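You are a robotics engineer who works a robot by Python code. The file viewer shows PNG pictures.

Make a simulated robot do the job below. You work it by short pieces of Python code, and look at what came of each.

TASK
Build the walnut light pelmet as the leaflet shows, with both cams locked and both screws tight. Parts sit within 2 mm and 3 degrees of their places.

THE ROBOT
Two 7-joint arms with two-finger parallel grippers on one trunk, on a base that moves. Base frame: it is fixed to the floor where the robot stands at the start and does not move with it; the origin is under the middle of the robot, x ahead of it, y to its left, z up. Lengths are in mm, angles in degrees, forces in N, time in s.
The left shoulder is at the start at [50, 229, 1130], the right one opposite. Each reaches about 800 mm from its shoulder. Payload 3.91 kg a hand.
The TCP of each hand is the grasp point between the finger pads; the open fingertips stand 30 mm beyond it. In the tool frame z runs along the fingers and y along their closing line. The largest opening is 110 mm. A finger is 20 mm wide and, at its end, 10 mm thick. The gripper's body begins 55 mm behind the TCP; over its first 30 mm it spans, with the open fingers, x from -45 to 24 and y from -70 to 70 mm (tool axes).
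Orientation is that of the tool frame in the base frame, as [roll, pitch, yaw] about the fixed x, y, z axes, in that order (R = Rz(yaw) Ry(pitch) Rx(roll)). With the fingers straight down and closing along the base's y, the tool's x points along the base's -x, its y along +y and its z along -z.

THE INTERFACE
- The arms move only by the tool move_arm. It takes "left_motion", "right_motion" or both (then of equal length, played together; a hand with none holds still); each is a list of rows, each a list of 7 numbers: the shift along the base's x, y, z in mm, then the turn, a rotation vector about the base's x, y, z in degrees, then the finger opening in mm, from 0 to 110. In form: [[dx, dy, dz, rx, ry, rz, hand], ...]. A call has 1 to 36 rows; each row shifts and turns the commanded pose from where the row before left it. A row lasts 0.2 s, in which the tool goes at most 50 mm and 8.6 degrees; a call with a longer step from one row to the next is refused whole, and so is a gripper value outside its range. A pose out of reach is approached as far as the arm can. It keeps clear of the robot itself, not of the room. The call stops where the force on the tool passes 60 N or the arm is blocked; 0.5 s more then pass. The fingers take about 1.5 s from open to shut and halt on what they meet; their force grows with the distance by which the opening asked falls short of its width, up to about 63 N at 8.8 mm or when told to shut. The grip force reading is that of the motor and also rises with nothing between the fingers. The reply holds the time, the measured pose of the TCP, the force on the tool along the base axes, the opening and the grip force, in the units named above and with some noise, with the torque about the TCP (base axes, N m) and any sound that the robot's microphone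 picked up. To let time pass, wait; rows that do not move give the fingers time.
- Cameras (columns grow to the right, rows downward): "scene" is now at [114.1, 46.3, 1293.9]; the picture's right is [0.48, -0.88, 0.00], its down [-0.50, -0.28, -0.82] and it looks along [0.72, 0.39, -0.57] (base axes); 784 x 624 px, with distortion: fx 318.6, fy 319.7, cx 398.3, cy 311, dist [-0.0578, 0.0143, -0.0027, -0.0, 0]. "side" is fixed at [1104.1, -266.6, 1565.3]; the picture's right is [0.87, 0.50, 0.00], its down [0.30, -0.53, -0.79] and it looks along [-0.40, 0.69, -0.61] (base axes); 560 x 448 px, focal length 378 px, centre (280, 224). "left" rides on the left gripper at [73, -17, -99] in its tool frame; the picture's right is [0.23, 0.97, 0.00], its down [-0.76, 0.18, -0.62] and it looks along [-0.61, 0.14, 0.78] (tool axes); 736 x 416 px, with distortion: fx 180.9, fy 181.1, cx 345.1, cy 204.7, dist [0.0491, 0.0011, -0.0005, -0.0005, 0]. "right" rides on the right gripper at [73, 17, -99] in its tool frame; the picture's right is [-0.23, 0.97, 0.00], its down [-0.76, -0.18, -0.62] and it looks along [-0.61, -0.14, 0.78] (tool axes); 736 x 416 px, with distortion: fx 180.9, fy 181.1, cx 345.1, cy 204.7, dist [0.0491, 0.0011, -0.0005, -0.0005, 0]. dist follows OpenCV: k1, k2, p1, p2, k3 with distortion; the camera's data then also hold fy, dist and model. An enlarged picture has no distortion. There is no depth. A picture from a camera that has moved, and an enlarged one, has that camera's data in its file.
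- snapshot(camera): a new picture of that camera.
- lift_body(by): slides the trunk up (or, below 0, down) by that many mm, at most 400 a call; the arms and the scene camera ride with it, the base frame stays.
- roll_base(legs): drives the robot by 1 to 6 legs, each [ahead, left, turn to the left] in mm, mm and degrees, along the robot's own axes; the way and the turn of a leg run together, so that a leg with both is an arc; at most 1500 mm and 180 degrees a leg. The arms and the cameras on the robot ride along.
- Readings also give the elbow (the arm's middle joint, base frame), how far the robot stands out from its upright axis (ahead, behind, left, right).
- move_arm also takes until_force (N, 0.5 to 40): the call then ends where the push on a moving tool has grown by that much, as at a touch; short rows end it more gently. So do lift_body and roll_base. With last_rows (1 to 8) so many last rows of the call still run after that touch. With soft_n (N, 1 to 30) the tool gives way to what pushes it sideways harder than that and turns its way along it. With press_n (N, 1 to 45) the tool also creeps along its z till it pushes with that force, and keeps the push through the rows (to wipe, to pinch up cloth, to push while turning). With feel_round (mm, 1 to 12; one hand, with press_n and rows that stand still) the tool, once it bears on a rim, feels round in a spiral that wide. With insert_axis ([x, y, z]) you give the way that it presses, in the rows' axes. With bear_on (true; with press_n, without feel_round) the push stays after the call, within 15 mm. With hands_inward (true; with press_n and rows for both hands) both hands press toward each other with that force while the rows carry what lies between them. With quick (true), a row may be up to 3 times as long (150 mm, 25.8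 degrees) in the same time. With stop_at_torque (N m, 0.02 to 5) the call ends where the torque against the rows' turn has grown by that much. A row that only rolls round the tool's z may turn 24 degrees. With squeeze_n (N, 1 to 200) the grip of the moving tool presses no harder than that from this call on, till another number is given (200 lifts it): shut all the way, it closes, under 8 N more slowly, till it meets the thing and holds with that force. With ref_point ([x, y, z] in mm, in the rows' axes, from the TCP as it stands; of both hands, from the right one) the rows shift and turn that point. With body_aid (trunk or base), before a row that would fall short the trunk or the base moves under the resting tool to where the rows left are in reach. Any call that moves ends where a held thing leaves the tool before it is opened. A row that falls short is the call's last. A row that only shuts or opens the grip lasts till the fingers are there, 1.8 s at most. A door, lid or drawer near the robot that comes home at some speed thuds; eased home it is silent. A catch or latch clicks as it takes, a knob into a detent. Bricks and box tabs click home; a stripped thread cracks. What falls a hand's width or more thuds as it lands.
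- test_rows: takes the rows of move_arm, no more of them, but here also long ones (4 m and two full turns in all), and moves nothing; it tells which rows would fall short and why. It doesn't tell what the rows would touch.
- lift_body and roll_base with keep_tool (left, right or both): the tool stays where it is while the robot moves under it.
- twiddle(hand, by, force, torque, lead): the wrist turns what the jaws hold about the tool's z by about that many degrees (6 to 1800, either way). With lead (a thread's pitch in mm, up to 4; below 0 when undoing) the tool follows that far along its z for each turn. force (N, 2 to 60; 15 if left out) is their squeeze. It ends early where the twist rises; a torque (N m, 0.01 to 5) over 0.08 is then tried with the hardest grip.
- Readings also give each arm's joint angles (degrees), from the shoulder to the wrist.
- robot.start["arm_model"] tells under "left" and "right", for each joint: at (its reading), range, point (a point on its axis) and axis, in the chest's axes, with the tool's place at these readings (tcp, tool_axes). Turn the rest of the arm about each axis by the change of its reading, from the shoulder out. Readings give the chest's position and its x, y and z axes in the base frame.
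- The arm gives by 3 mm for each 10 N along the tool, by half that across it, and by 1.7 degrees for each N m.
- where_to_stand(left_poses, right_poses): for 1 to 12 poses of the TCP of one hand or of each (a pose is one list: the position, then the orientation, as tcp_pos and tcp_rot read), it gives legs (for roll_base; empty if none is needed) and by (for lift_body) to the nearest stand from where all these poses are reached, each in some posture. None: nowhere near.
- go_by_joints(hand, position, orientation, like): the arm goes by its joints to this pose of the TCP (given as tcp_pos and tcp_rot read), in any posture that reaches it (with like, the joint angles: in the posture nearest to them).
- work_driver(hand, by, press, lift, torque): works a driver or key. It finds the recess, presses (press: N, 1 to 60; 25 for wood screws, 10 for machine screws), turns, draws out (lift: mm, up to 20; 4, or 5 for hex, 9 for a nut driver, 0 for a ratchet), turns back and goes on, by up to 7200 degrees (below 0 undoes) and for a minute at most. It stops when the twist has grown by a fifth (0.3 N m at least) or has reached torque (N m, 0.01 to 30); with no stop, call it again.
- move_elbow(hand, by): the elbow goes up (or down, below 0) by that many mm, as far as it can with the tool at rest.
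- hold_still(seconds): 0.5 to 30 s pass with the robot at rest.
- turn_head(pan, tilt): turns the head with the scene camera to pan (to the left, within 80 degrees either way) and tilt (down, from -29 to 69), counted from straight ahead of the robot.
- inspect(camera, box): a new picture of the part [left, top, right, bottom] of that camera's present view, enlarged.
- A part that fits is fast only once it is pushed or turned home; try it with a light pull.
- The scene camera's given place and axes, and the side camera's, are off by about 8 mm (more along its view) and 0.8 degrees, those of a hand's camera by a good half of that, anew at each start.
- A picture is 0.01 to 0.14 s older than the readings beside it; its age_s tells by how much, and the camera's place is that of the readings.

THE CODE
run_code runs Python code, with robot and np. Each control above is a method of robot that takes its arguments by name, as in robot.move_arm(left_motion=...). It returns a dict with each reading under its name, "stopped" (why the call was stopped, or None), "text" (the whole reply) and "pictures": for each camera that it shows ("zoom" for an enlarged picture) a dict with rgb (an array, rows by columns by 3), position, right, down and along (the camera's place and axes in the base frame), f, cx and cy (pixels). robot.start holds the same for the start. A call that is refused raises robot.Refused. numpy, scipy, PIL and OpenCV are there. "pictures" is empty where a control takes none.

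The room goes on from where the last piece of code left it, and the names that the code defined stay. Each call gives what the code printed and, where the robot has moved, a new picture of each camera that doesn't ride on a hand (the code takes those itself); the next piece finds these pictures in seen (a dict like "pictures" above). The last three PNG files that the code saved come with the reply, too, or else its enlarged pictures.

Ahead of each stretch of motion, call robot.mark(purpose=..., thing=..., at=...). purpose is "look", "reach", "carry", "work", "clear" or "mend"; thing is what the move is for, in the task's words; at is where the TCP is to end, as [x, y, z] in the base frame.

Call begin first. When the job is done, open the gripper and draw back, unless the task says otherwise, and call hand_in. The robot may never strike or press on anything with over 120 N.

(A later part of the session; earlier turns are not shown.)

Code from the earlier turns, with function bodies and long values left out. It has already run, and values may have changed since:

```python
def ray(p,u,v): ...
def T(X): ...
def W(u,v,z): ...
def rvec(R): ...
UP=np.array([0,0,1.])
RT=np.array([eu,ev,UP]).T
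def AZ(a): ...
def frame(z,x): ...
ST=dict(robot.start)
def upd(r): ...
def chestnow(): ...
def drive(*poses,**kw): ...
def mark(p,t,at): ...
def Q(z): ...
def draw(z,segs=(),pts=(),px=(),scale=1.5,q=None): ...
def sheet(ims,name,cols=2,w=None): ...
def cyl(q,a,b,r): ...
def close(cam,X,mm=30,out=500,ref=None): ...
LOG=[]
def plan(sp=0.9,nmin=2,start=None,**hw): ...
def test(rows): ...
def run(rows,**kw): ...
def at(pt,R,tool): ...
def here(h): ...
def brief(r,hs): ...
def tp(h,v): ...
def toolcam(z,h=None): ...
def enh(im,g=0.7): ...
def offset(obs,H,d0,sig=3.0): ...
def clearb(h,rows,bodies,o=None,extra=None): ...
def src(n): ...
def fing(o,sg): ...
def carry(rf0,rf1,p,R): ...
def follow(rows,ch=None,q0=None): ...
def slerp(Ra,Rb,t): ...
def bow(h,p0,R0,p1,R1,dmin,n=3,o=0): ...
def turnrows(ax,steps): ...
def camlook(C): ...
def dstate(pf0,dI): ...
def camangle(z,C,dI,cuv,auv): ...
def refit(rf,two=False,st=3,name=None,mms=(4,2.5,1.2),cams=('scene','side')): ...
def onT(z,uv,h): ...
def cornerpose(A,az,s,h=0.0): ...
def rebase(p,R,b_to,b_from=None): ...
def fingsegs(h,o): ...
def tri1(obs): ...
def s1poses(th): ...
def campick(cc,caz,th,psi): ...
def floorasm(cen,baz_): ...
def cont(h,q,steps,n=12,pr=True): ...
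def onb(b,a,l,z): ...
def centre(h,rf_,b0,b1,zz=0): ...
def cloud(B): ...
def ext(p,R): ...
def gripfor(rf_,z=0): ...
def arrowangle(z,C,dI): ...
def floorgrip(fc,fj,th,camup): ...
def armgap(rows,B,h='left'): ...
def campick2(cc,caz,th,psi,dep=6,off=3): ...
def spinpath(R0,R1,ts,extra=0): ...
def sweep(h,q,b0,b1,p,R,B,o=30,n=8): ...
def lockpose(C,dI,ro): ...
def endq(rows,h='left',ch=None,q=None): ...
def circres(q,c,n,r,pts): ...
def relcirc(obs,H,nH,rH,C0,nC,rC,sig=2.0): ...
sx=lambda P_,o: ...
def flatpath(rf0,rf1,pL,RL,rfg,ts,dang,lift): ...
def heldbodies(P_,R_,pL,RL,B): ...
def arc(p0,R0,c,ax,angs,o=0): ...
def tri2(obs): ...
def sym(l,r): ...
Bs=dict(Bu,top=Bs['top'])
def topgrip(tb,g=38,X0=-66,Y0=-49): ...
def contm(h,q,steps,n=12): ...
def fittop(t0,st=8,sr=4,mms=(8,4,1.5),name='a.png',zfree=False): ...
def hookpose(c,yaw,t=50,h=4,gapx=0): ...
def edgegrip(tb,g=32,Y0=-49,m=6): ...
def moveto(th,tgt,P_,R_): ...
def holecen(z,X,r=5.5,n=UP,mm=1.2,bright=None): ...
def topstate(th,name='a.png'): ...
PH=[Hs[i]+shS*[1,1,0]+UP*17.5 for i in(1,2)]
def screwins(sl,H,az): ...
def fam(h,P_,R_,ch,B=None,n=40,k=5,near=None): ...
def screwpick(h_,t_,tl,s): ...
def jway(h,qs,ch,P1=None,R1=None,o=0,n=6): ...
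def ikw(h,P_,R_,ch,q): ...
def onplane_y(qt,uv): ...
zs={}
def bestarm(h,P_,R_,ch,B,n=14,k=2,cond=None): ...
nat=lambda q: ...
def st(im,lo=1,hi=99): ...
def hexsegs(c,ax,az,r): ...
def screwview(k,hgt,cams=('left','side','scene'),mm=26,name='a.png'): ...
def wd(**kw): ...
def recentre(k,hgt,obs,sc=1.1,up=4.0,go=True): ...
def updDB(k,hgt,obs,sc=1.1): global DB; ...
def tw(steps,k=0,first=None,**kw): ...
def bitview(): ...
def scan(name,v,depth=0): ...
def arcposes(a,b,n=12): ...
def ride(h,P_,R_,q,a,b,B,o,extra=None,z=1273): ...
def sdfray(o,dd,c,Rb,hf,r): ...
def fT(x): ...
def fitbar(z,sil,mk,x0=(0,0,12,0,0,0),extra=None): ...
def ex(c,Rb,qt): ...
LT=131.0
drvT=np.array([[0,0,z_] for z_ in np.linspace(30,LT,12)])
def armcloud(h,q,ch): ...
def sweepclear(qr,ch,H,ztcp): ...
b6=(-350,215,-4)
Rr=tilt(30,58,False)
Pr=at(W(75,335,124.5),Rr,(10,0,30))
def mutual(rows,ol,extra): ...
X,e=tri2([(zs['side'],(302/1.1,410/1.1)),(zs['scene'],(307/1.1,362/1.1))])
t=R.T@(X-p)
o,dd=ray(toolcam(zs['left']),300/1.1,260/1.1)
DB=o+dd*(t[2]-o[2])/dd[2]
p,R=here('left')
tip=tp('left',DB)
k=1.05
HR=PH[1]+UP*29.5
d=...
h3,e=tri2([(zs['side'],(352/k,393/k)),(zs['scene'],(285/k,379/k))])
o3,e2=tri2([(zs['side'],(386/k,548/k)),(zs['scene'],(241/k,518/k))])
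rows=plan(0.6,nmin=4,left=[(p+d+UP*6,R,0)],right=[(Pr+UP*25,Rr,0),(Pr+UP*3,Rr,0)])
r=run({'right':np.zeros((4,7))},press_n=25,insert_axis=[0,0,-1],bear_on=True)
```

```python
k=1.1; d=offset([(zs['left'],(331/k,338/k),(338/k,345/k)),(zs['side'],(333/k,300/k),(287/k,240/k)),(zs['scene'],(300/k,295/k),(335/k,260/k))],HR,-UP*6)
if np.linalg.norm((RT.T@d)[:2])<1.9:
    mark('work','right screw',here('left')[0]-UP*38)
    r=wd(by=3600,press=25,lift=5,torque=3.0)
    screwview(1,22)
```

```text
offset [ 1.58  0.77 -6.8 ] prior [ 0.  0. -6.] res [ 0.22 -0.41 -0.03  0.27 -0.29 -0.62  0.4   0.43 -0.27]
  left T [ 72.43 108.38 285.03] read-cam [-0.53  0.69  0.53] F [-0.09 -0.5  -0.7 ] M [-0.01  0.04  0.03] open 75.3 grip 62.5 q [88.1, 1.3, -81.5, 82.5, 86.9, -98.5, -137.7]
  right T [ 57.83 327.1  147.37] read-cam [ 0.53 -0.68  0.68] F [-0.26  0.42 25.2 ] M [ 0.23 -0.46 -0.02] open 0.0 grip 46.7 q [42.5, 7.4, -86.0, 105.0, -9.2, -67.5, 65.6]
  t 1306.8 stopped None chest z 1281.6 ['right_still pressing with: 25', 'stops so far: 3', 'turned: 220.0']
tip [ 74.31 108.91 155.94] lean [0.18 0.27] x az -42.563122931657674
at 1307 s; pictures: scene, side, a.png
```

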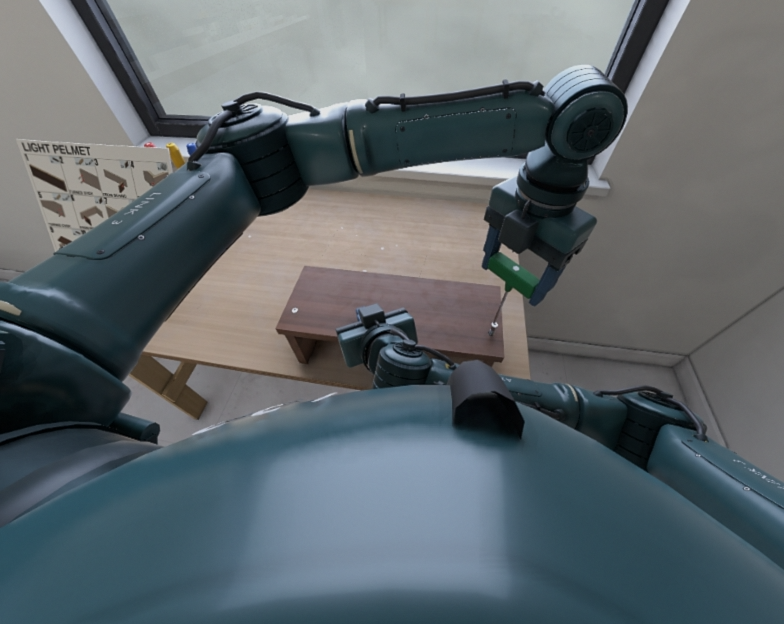

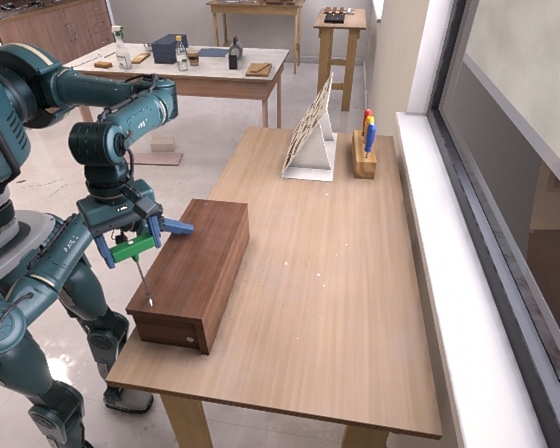

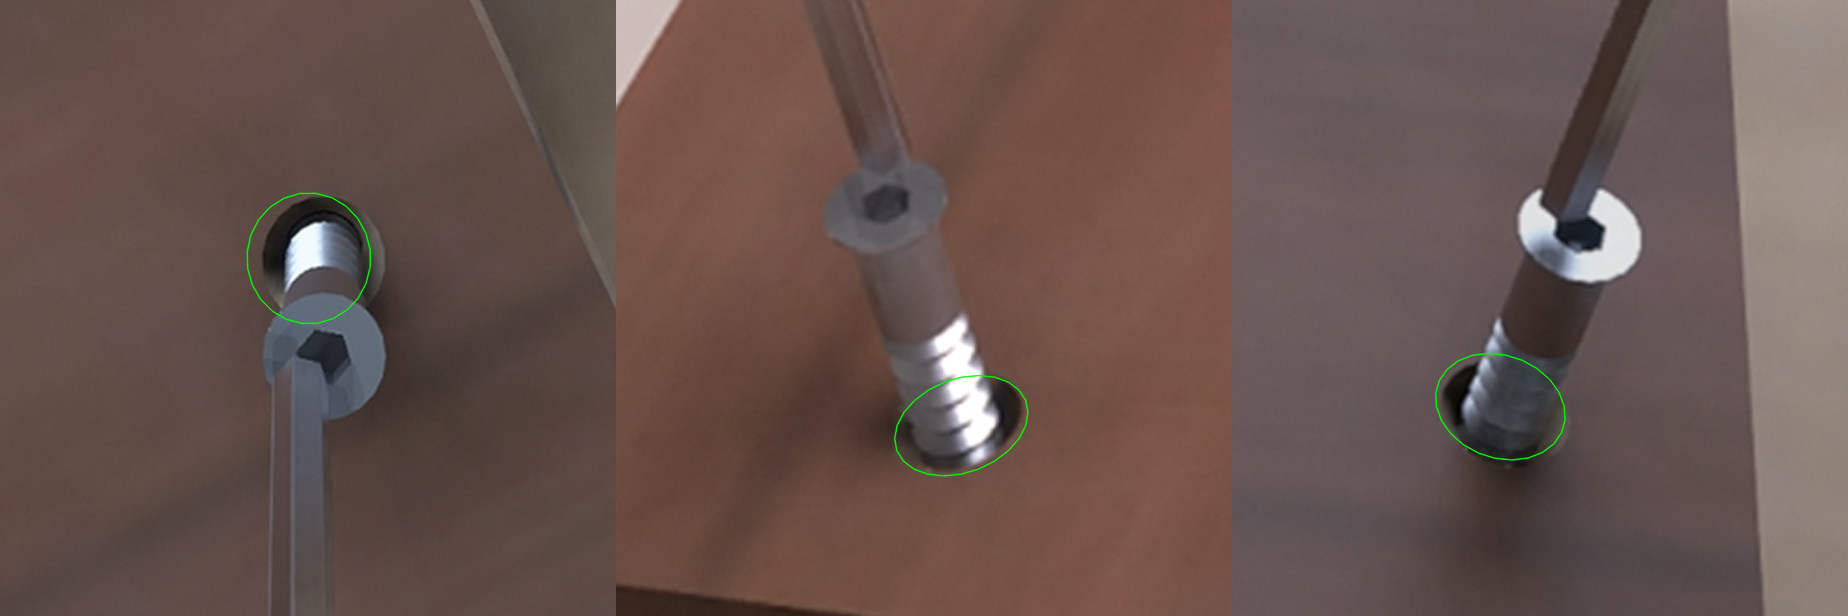

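```python
obs={'left':((324,355),(299,387)),'side':((886-616,205),(885-616,162)),'scene':((1580-1232,234),(1566-1232,203))}
updDB(1,27.5,obs); r=recentre(1,27.5,obs)
screwview(1,27)
```

```text
tip in tool [  1.12  -1.41 129.46] [0.14, 0.14]
offset [ 0.09 -2.04 -3.66] prior [ 0.97 -1.27 -3.6 ] res [ 1.4  -1.81  0.47 -2.33 -0.37  1.45 -0.18 -0.35 -0.02]
head [ 74.48 107.49 151.99] [0.38, 0.38]
row [ 0.49 -1.43  0.34] [-0.27  0.18 -0.  ]
  left T [ 72.65 107.71 284.78] read-cam [-0.22 -1.42  0.47] F [ 0.29 -0.65 -0.5 ] M [-0.02  0.03 -0.01] open 75.3 grip 63.0 q [88.1, 0.8, -81.6, 81.9, 86.8, -98.4, -137.8]
  t 1307.5 stopped None chest z 1281.6 ['right_still pressing with: 25', "left joints allow a turn about the tool's z of: [30.0, -310.0]", 'stops so far: 3']
at 1308 s; pictures: scene, side, a.png
```

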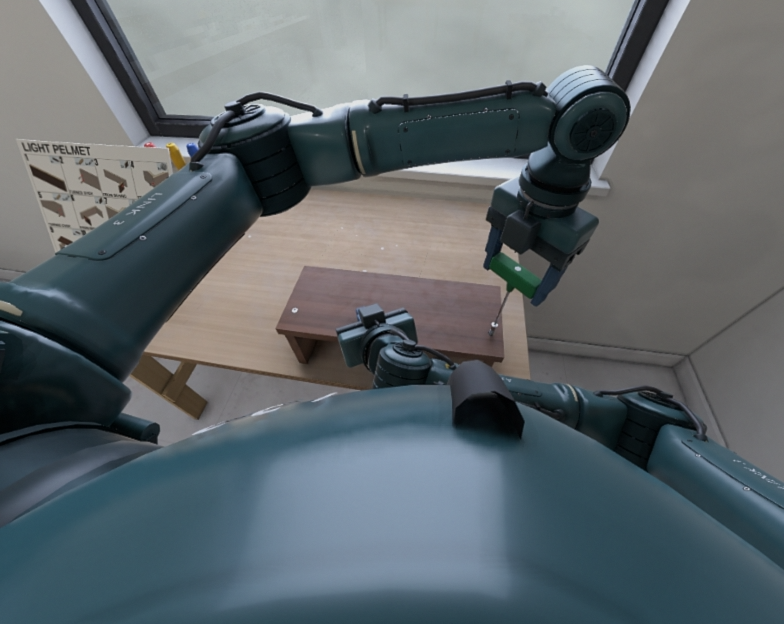

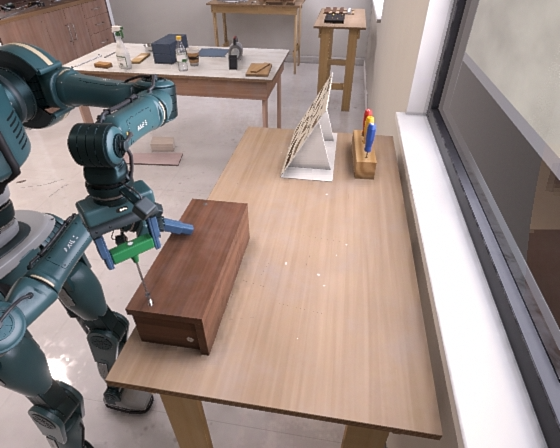

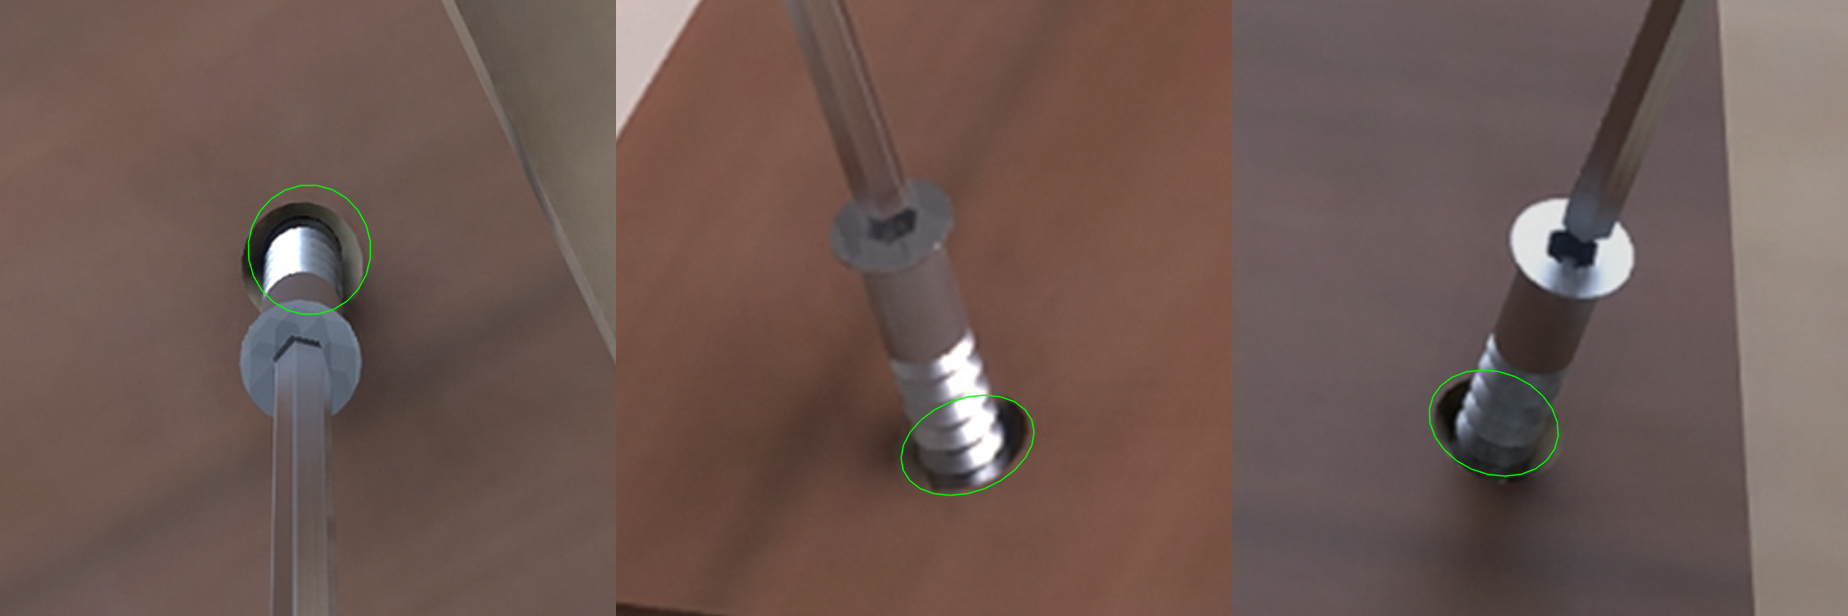

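```python
r=wd(by=3600,press=25,lift=5,torque=3.0)
screwview(1,20,mm=24)
```

```text
left T [ 73.67 110.78 278.82] read-cam [-2.13 -0.4   0.43] F [-0.46 -0.36 -0.6 ] M [ 0.01 -0.   -0.01] open 75.3 grip 62.5 q [86.2, 1.2, -81.0, 82.1, 85.5, -98.6, -136.0]
  right T [ 57.87 327.38 147.3 ] read-cam [ 0.6  -0.69  0.75] F [ 0.61  0.19 24.5 ] M [ 0.29 -0.44  0.  ] open 0.0 grip 46.9 q [42.0, 7.4, -86.0, 104.5, -9.7, -67.0, 65.6]
  t 1357.4 stopped None chest z 1286.4 ['right_still pressing with: 25', 'stops so far: 3', 'turned: 741.0']
tip [ 74.4  111.44 149.36] lean [-0.33  0.3 ] x az -40.30474601637093
at 1357 s; pictures: scene, side, a.png
```

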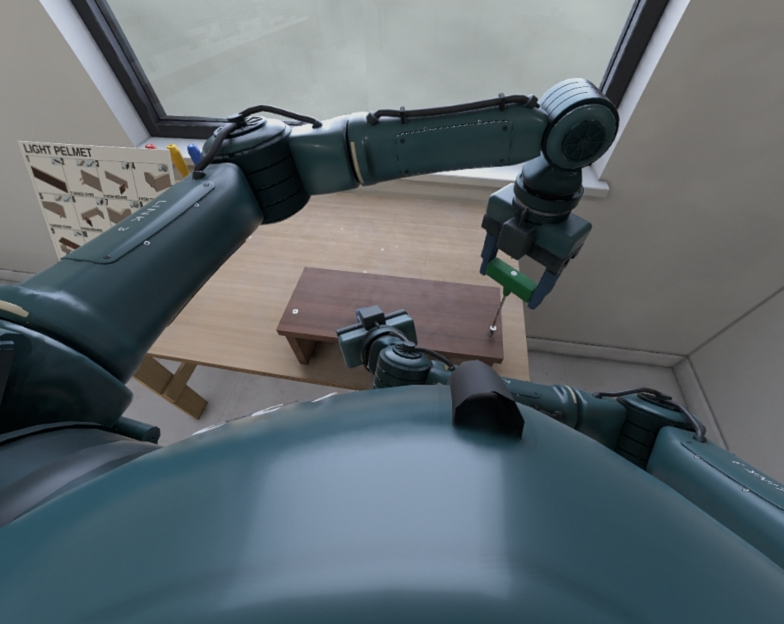

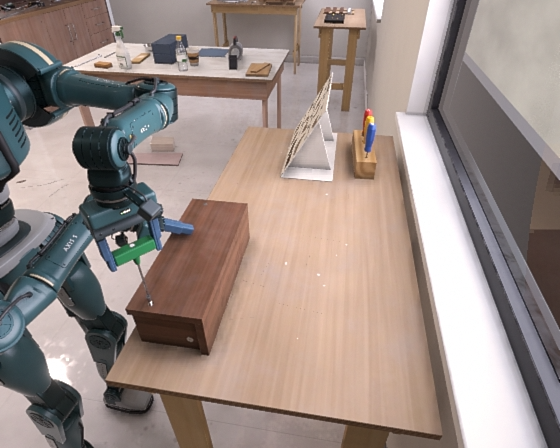

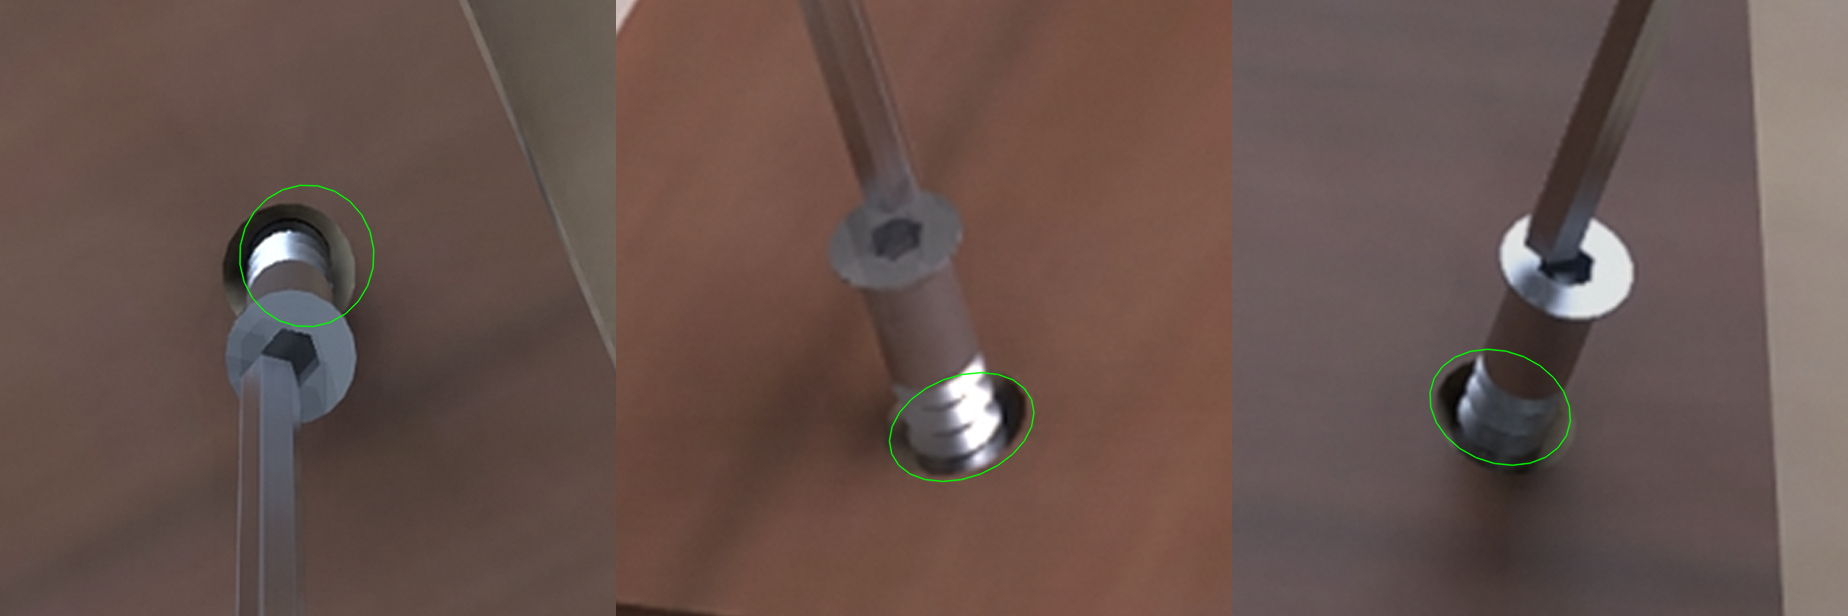

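```python
obs={'left':((291,355),(269,386)),'side':((896-616,239),(891-616,192)),'scene':((1567-1232,266),(1555-1232,237))}
updDB(1,21.4,obs); r=recentre(1,21.4,obs,up=4.5)
r=wd(by=3600,press=25,lift=5,torque=3.0)
screwview(1,14,mm=22)
```

```text
tip in tool [  2.43   0.89 129.11] [0.23, 0.23]
offset [ 0.26 -1.78 -3.68] prior [ 0.88 -3.8  -3.83] res [ 1.06 -0.61  0.64 -1.16 -0.22  0.71 -0.44  0.55  0.05]
head [ 74.39 107.57 146.02] [0.37, 0.37]
row [-0.5  -1.11  0.82] [-0.3  -0.33  0.  ]
  left T [ 74.85 108.96 276.55] read-cam [-2.51 -0.4   0.11] F [-0.37 -0.39 -0.5 ] M [ 0.02 -0.01  0.  ] open 75.3 grip 62.7 q [86.0, 1.0, -81.2, 81.8, 85.2, -98.3, -136.1]
  t 1358.7 stopped None chest z 1286.5 ['right_still pressing with: 25', "left joints allow a turn about the tool's z of: [30.0, -310.0]", 'stops so far: 3']
  left T [ 72.84 106.92 273.56] read-cam [0.96 2.37 0.1 ] F [-0.17  0.39  0.  ] M [0.01 0.03 0.02] open 75.3 grip 62.6 q [86.3, 1.3, -82.2, 82.1, 85.8, -97.4, -133.8]
  right T [ 58.36 326.99 147.03] read-cam [0.07 0.15 0.13] F [-0.65  0.25 24.  ] M [ 0.25 -0.44  0.01] open 0.0 grip 46.8 q [41.5, 7.3, -85.4, 104.4, -9.8, -66.9, 65.0]
  t 1410.4 stopped None chest z 1286.4 ['right_still pressing with: 25', 'stops so far: 3', 'turned: 740.0']
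tip [ 73.5  107.22 144.44] lean [-0.37  0.12] x az -38.16682380619678
at 1410 s; pictures: scene, side, a.png
```

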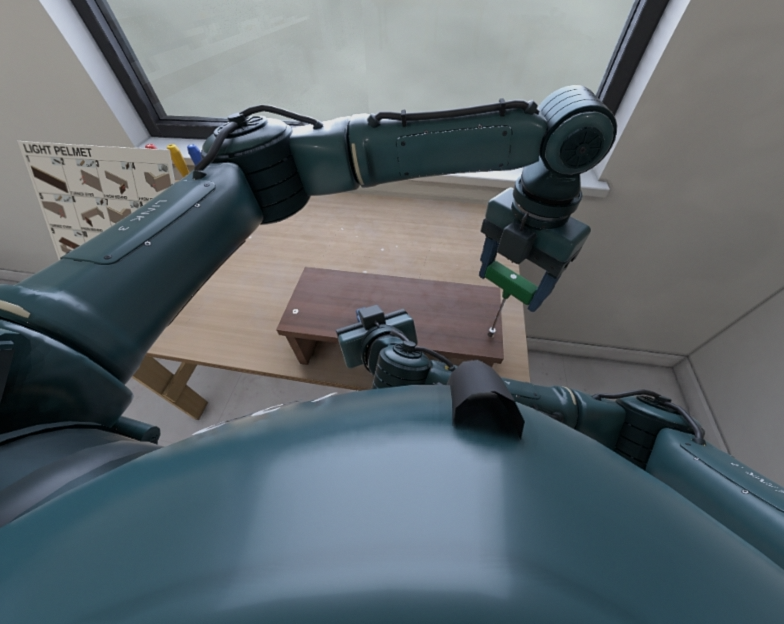

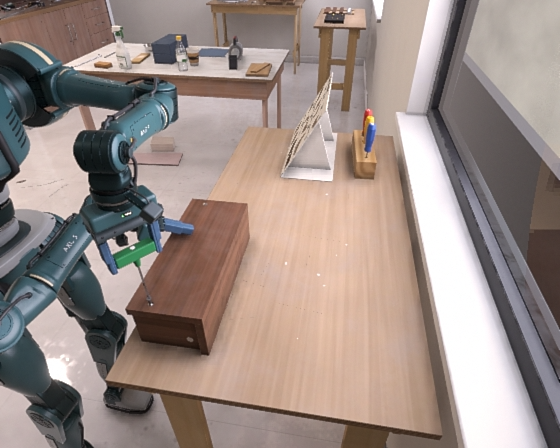

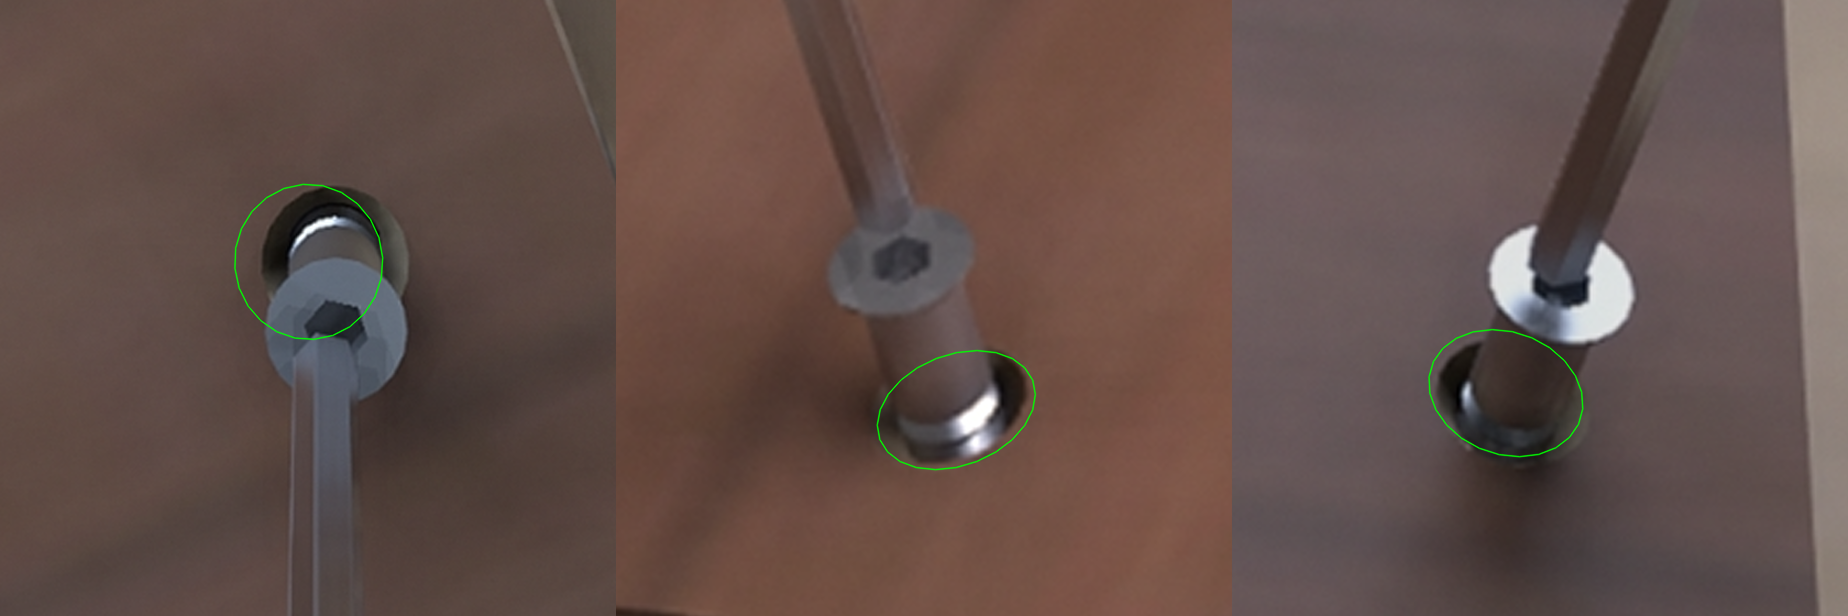

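```python
obs={'left':((336,329),(324,363)),'side':((901-616,260),(886-616,210)),'scene':((1562-1232,283),(1560-1232,259))}
recentre(1,15.3,obs,go=False)
r=wd(by=3600,press=25,lift=5,torque=3.0)
screwview(1,8,mm=20)
```

```text
offset [ 0.72 -1.13 -3.9 ] prior [ 1.78  0.41 -4.66] res [ 0.71  0.06  0.15 -0.02 -0.49 -0.23 -0.14 -0.61  0.25]
head [ 74.44 107.44 140.34] [0.33, 0.33]
row [-0.11 -0.86  0.09] [-0.12 -0.37  0.  ]
  left T [ 72.51 107.69 265.87] read-cam [ 1.    0.85 -0.22] F [-0.29  0.65 -0.2 ] M [-0.01 -0.01 -0.01] open 75.3 grip 62.5 q [85.5, 1.3, -82.6, 81.9, 85.3, -96.8, -118.6]
  right T [ 58.13 326.29 147.05] read-cam [ 1.12 -0.65  0.41] F [ 0.05 -0.98 24.6 ] M [ 0.26 -0.43 -0.01] open 0.0 grip 46.9 q [41.3, 7.4, -85.3, 104.5, -9.9, -66.8, 64.8]
  t 1457.1 stopped None chest z 1286.4 ['right_still pressing with: 25', 'stops so far: 3', 'turned: 964.0']
tip [ 72.44 108.72 136.75] lean [-0.66  0.26] x az -22.600910872355588
at 1457 s; pictures: scene, side, a.png
```

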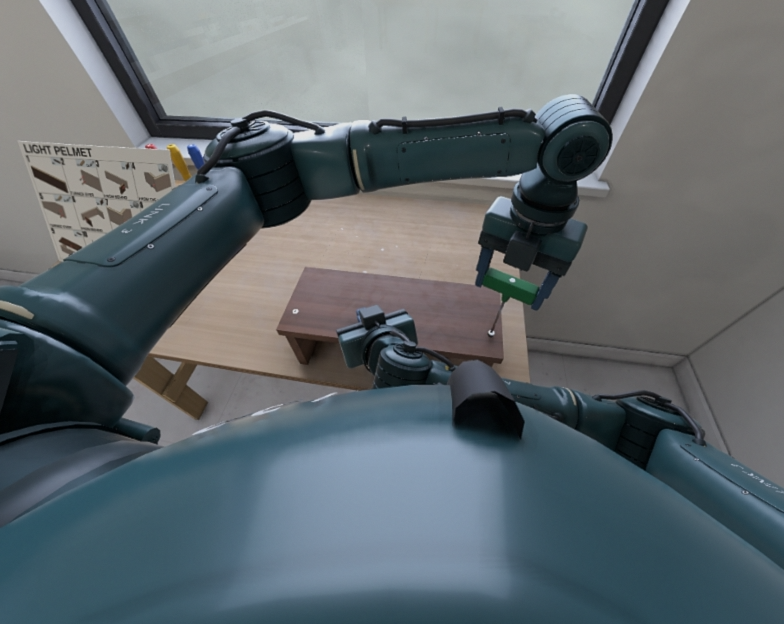

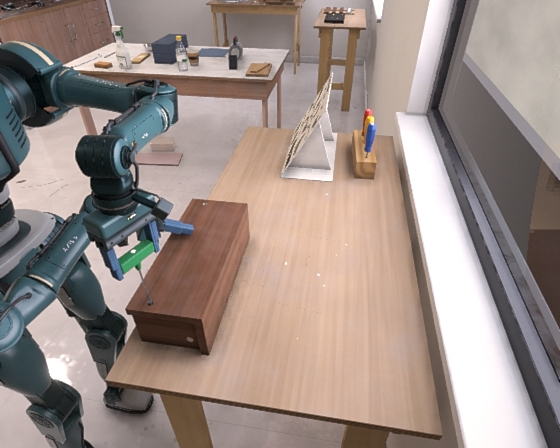

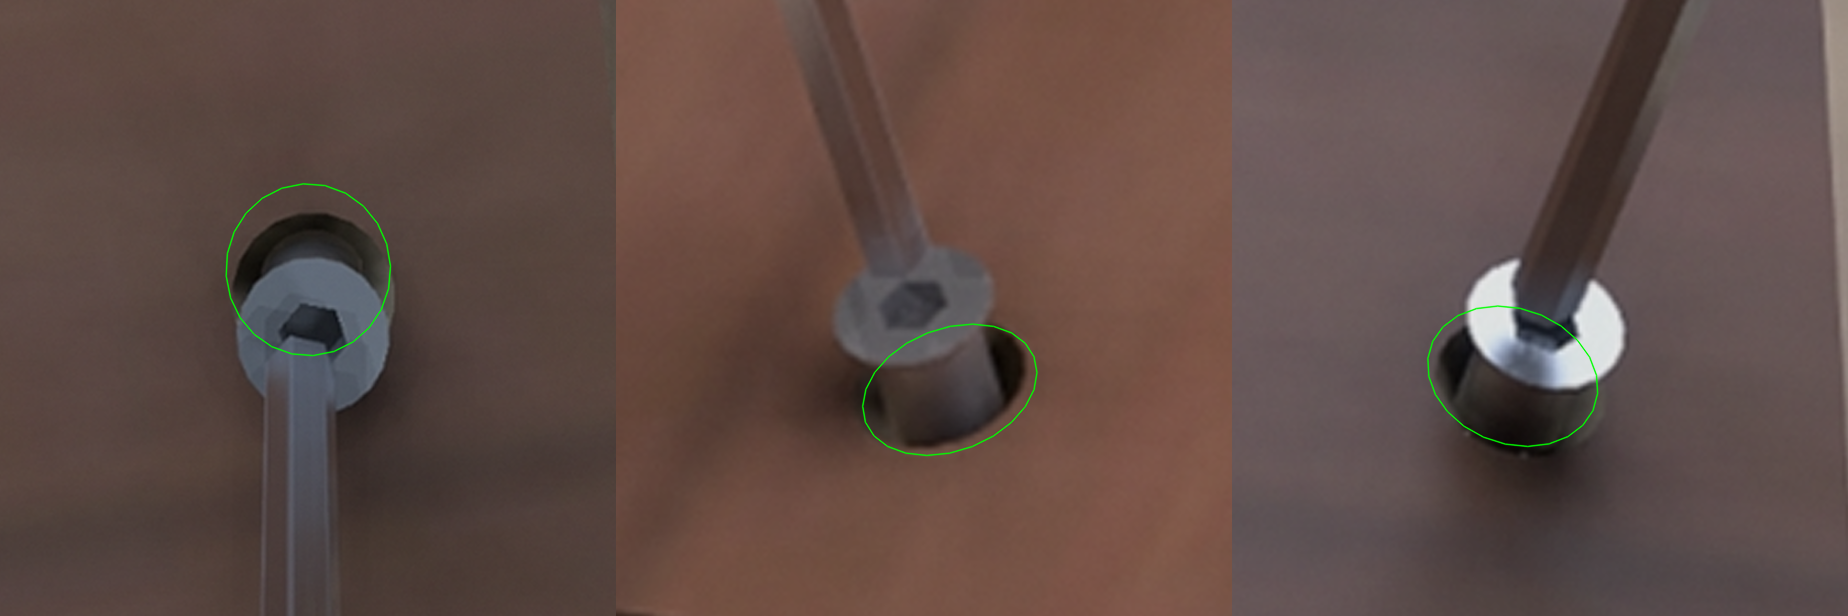

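```python
obs={'left':((313,334),(301,373)),'side':((912-616,305),(895-616,255)),'scene':((1546-1232,322),(1549-1232,291))}
updDB(1,7.8,obs); recentre(1,7.8,obs,go=False)
r=wd(by=1300,press=25,lift=5,torque=3.0)
screwview(1,1,mm=16)
```

```text
tip in tool [  2.68  -0.95 129.2 ] [0.16, 0.16]
offset [ 0.74 -0.8  -4.2 ] prior [ 2.84 -1.08 -4.39] res [ 0.55 -1.65 -0.79 -1.39 -0.22  0.92 -0.69 -0.17  0.06]
head [ 74.35 107.46 132.57] [0.23, 0.23]
row [-0.76 -0.21 -0.21] [-0.26 -0.66 -0.  ]
  left T [ 72.83 108.82 251.44] read-cam [ 0.11 -1.23  0.71] F [ -0.15   0.17 -13.  ] M [-0.03  0.04  1.1 ] open 75.3 grip 62.7 q [84.1, 1.4, -82.9, 82.2, 83.9, -96.1, -100.3]
  right T [ 58.   326.75 147.07] read-cam [ 1.1  -0.62  0.38] F [-0.54 -0.01 25.6 ] M [ 0.27 -0.45  0.03] open 0.0 grip 47.0 q [41.2, 7.3, -84.9, 105.0, -9.7, -67.3, 64.3]
  t 1508.8 stopped None chest z 1281.4 ['right_still pressing with: 25', 'stops so far: 3', 'turned: 960.0']
tip [ 72.83 109.76 122.24] lean [-0.54  0.04] x az -4.4933240626159
at 1509 s; pictures: scene, side, a.png
```

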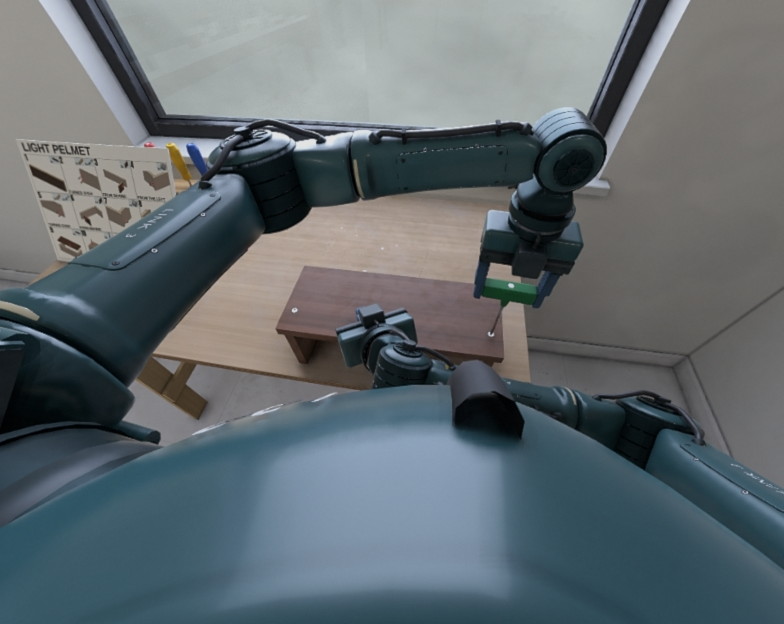

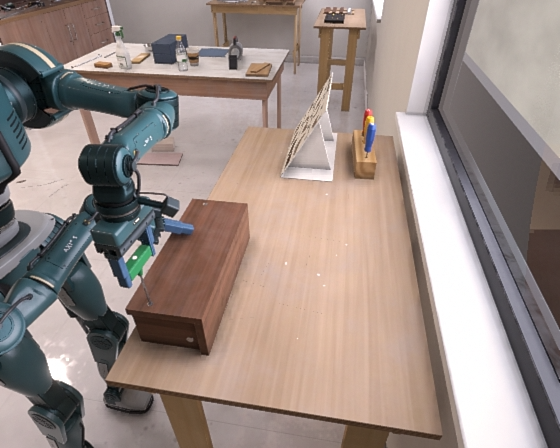

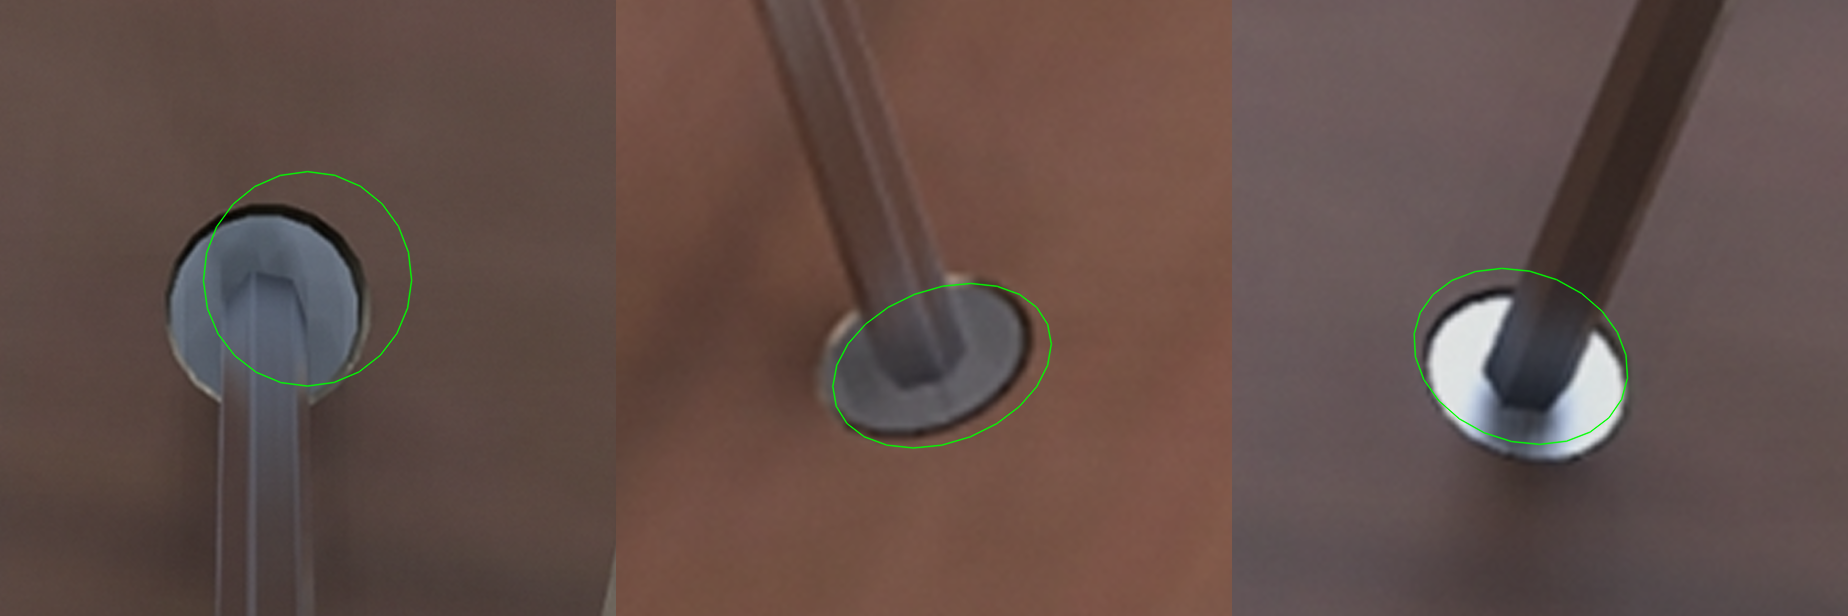

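```python
PH1o=PH[1].copy(); PH[1]=W(74.35,107.5,124.5)
R00=here('left')[1]; curve=[]
def step(steps,first=None):
    p,R=here('left'); ref=tp('left',DB)-p
    rows=np.array([np.r_[0,0,0,-UP*s,0] for s in steps])
    if first is not None: rows[0,:3]+=first
    r=upd(robot.move_arm(left_motion=np.round(rows,3).tolist(),ref_point=[float(x) for x in ref])); LOG.append({k_:v for k_,v in r.items() if k_!='pictures'})
    a=-(rvec(here('left')[1]@R00.T)@UP); curve.append((round(a,1),ST['left_wrist_torque'][2]))
    known=set(robot.start.keys()); print('angle %.1f twist %.2f'%curve[-1],'F',RT.T@np.array(ST['left_ft_force']),'open',ST['left_opening'],'q7',ST['left_joint angles'][6],'Fr',np.round(RT.T@np.array(ST['right_ft_force']),1),r['stopped'],[l for l in r['text'].split('\n') if 'sound' in l or 'heard' in l or 'crack' in l])
step([0,2,2],first=-UP*7)
step([3,3])
ims=[]
for cam in ['left','side','scene']: zs[cam]=close(cam,PH[1],9,600)
sheet([enh(zs[c]['rgb'],0.8) for c in ['left','side','scene']],'b.png',3)
```

```text
angle 2.2 twist 2.11 F [-2.35  0.59  3.8 ] open 75.3 q7 -103.0 Fr [ 0.4 -0.1 25.2] None []
angle 6.3 twist 2.90 F [-1.87  0.72  4.8 ] open 75.3 q7 -107.0 Fr [-0.3  1.6 24.2] None []
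at 1511 s; pictures: scene, side, b.png
```

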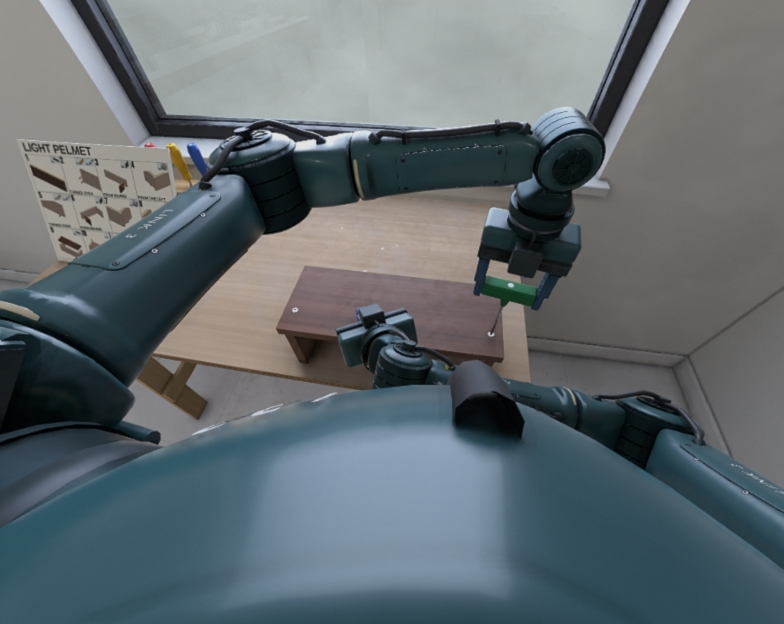

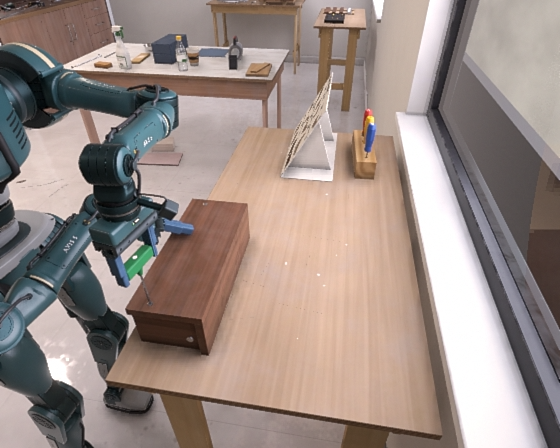

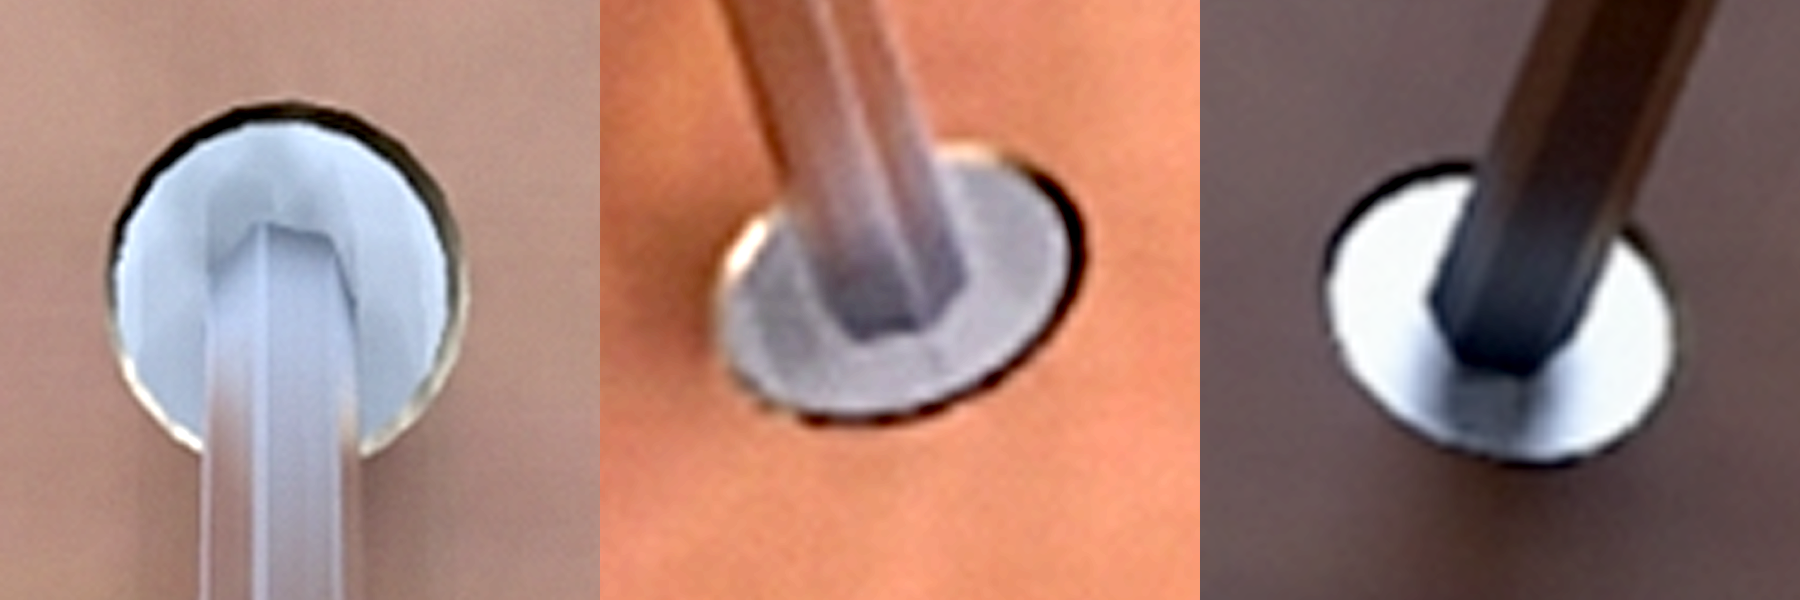

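```python
step([-4,-4.5,-4.5],first=UP*1.5)
p,R=here('left'); here0={'right':here('right')}
RL=frame(-UP,AZ(75)); tipL=PH[0]+UP*6
def tipw_(u,v,z_,t): R_=slerp(R,RL,t); return (at(W(u,v,z_),R_,DB),R_,0)
wl=[(p+UP*25,R,0),tipw_(110,180,172,0.2),tipw_(150,300,178,0.5),tipw_(125,420,168,0.85),tipw_(76,463,148,1),(at(tipL,RL,DB),RL,0)]
rows=plan(0.9,left=wl); test(rows); follow(rows); clearb('left',rows,Bs,76,drvT); mutual(rows,76,drvT); print(np.round(rows['left'][:4],1))
```

```text
angle -0.4 twist 0.00 F [ 0.19 -0.07  3.4 ] open 75.3 q7 -100.0 Fr [-0.  -0.9 24.1] None []
test(15 rows): every row is in reach
   left [  84.    1.  -82.   82.   84.  -97. -100.] 0.0 el [ 25. 404. 414.]
   left [  87.   13.  -78.   86.   87. -101.  -91.] 0.0 el [ 27. 464. 431.]
   left [  87.   28.  -76.   91.   88. -103.  -81.] 0.0 el [  8. 546. 431.]
   left [  85.   44.  -74.  100.   88. -103.  -67.] 0.0 el [-32. 620. 425.]
   left [  80.   61.  -73.  113.   89. -100.  -51.] 0.0 el [-100.  688.  420.]
   left [ 78.  64. -74. 116.  87. -97. -50.] 0.0 el [-113.  697.  415.]
s-1 s3 t34 t43 t47 t49 t50 t49 t47 t44 t41 t33 t24 s10 s3
mutual [96, 95, 86, 85, 82, 79, 75, 64, 60, 67, 77, 88, 103, 110, 111]
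[[ 0.   0.   7.9  0.   0.   0.   0. ]
 [ 1.   8.8 19.9  0.  -0.   1.8  0. ]
 [ 3.9 34.9 11.2  0.1 -0.   7.   0. ]
 [ 2.5 35.5  8.8  0.1 -0.   7.   0. ]]
at 1512 s; pictures: scene, side
```

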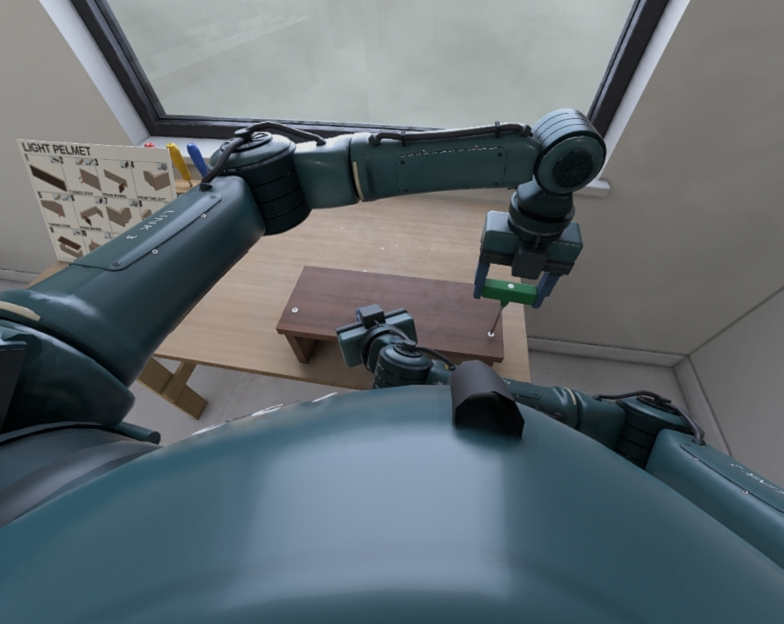

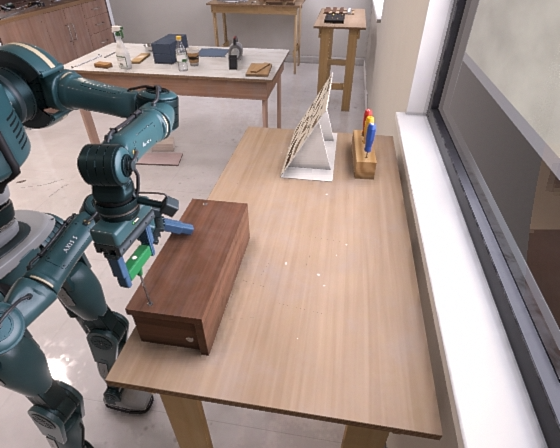

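```python
zC=close('scene',PH[0],9,800); zS=close('side',PH[0],9,800); sheet([enh(zC['rgb']),enh(zS['rgb'])],'a.png')
```

```text
at 1512 s; pictures: a.png
```

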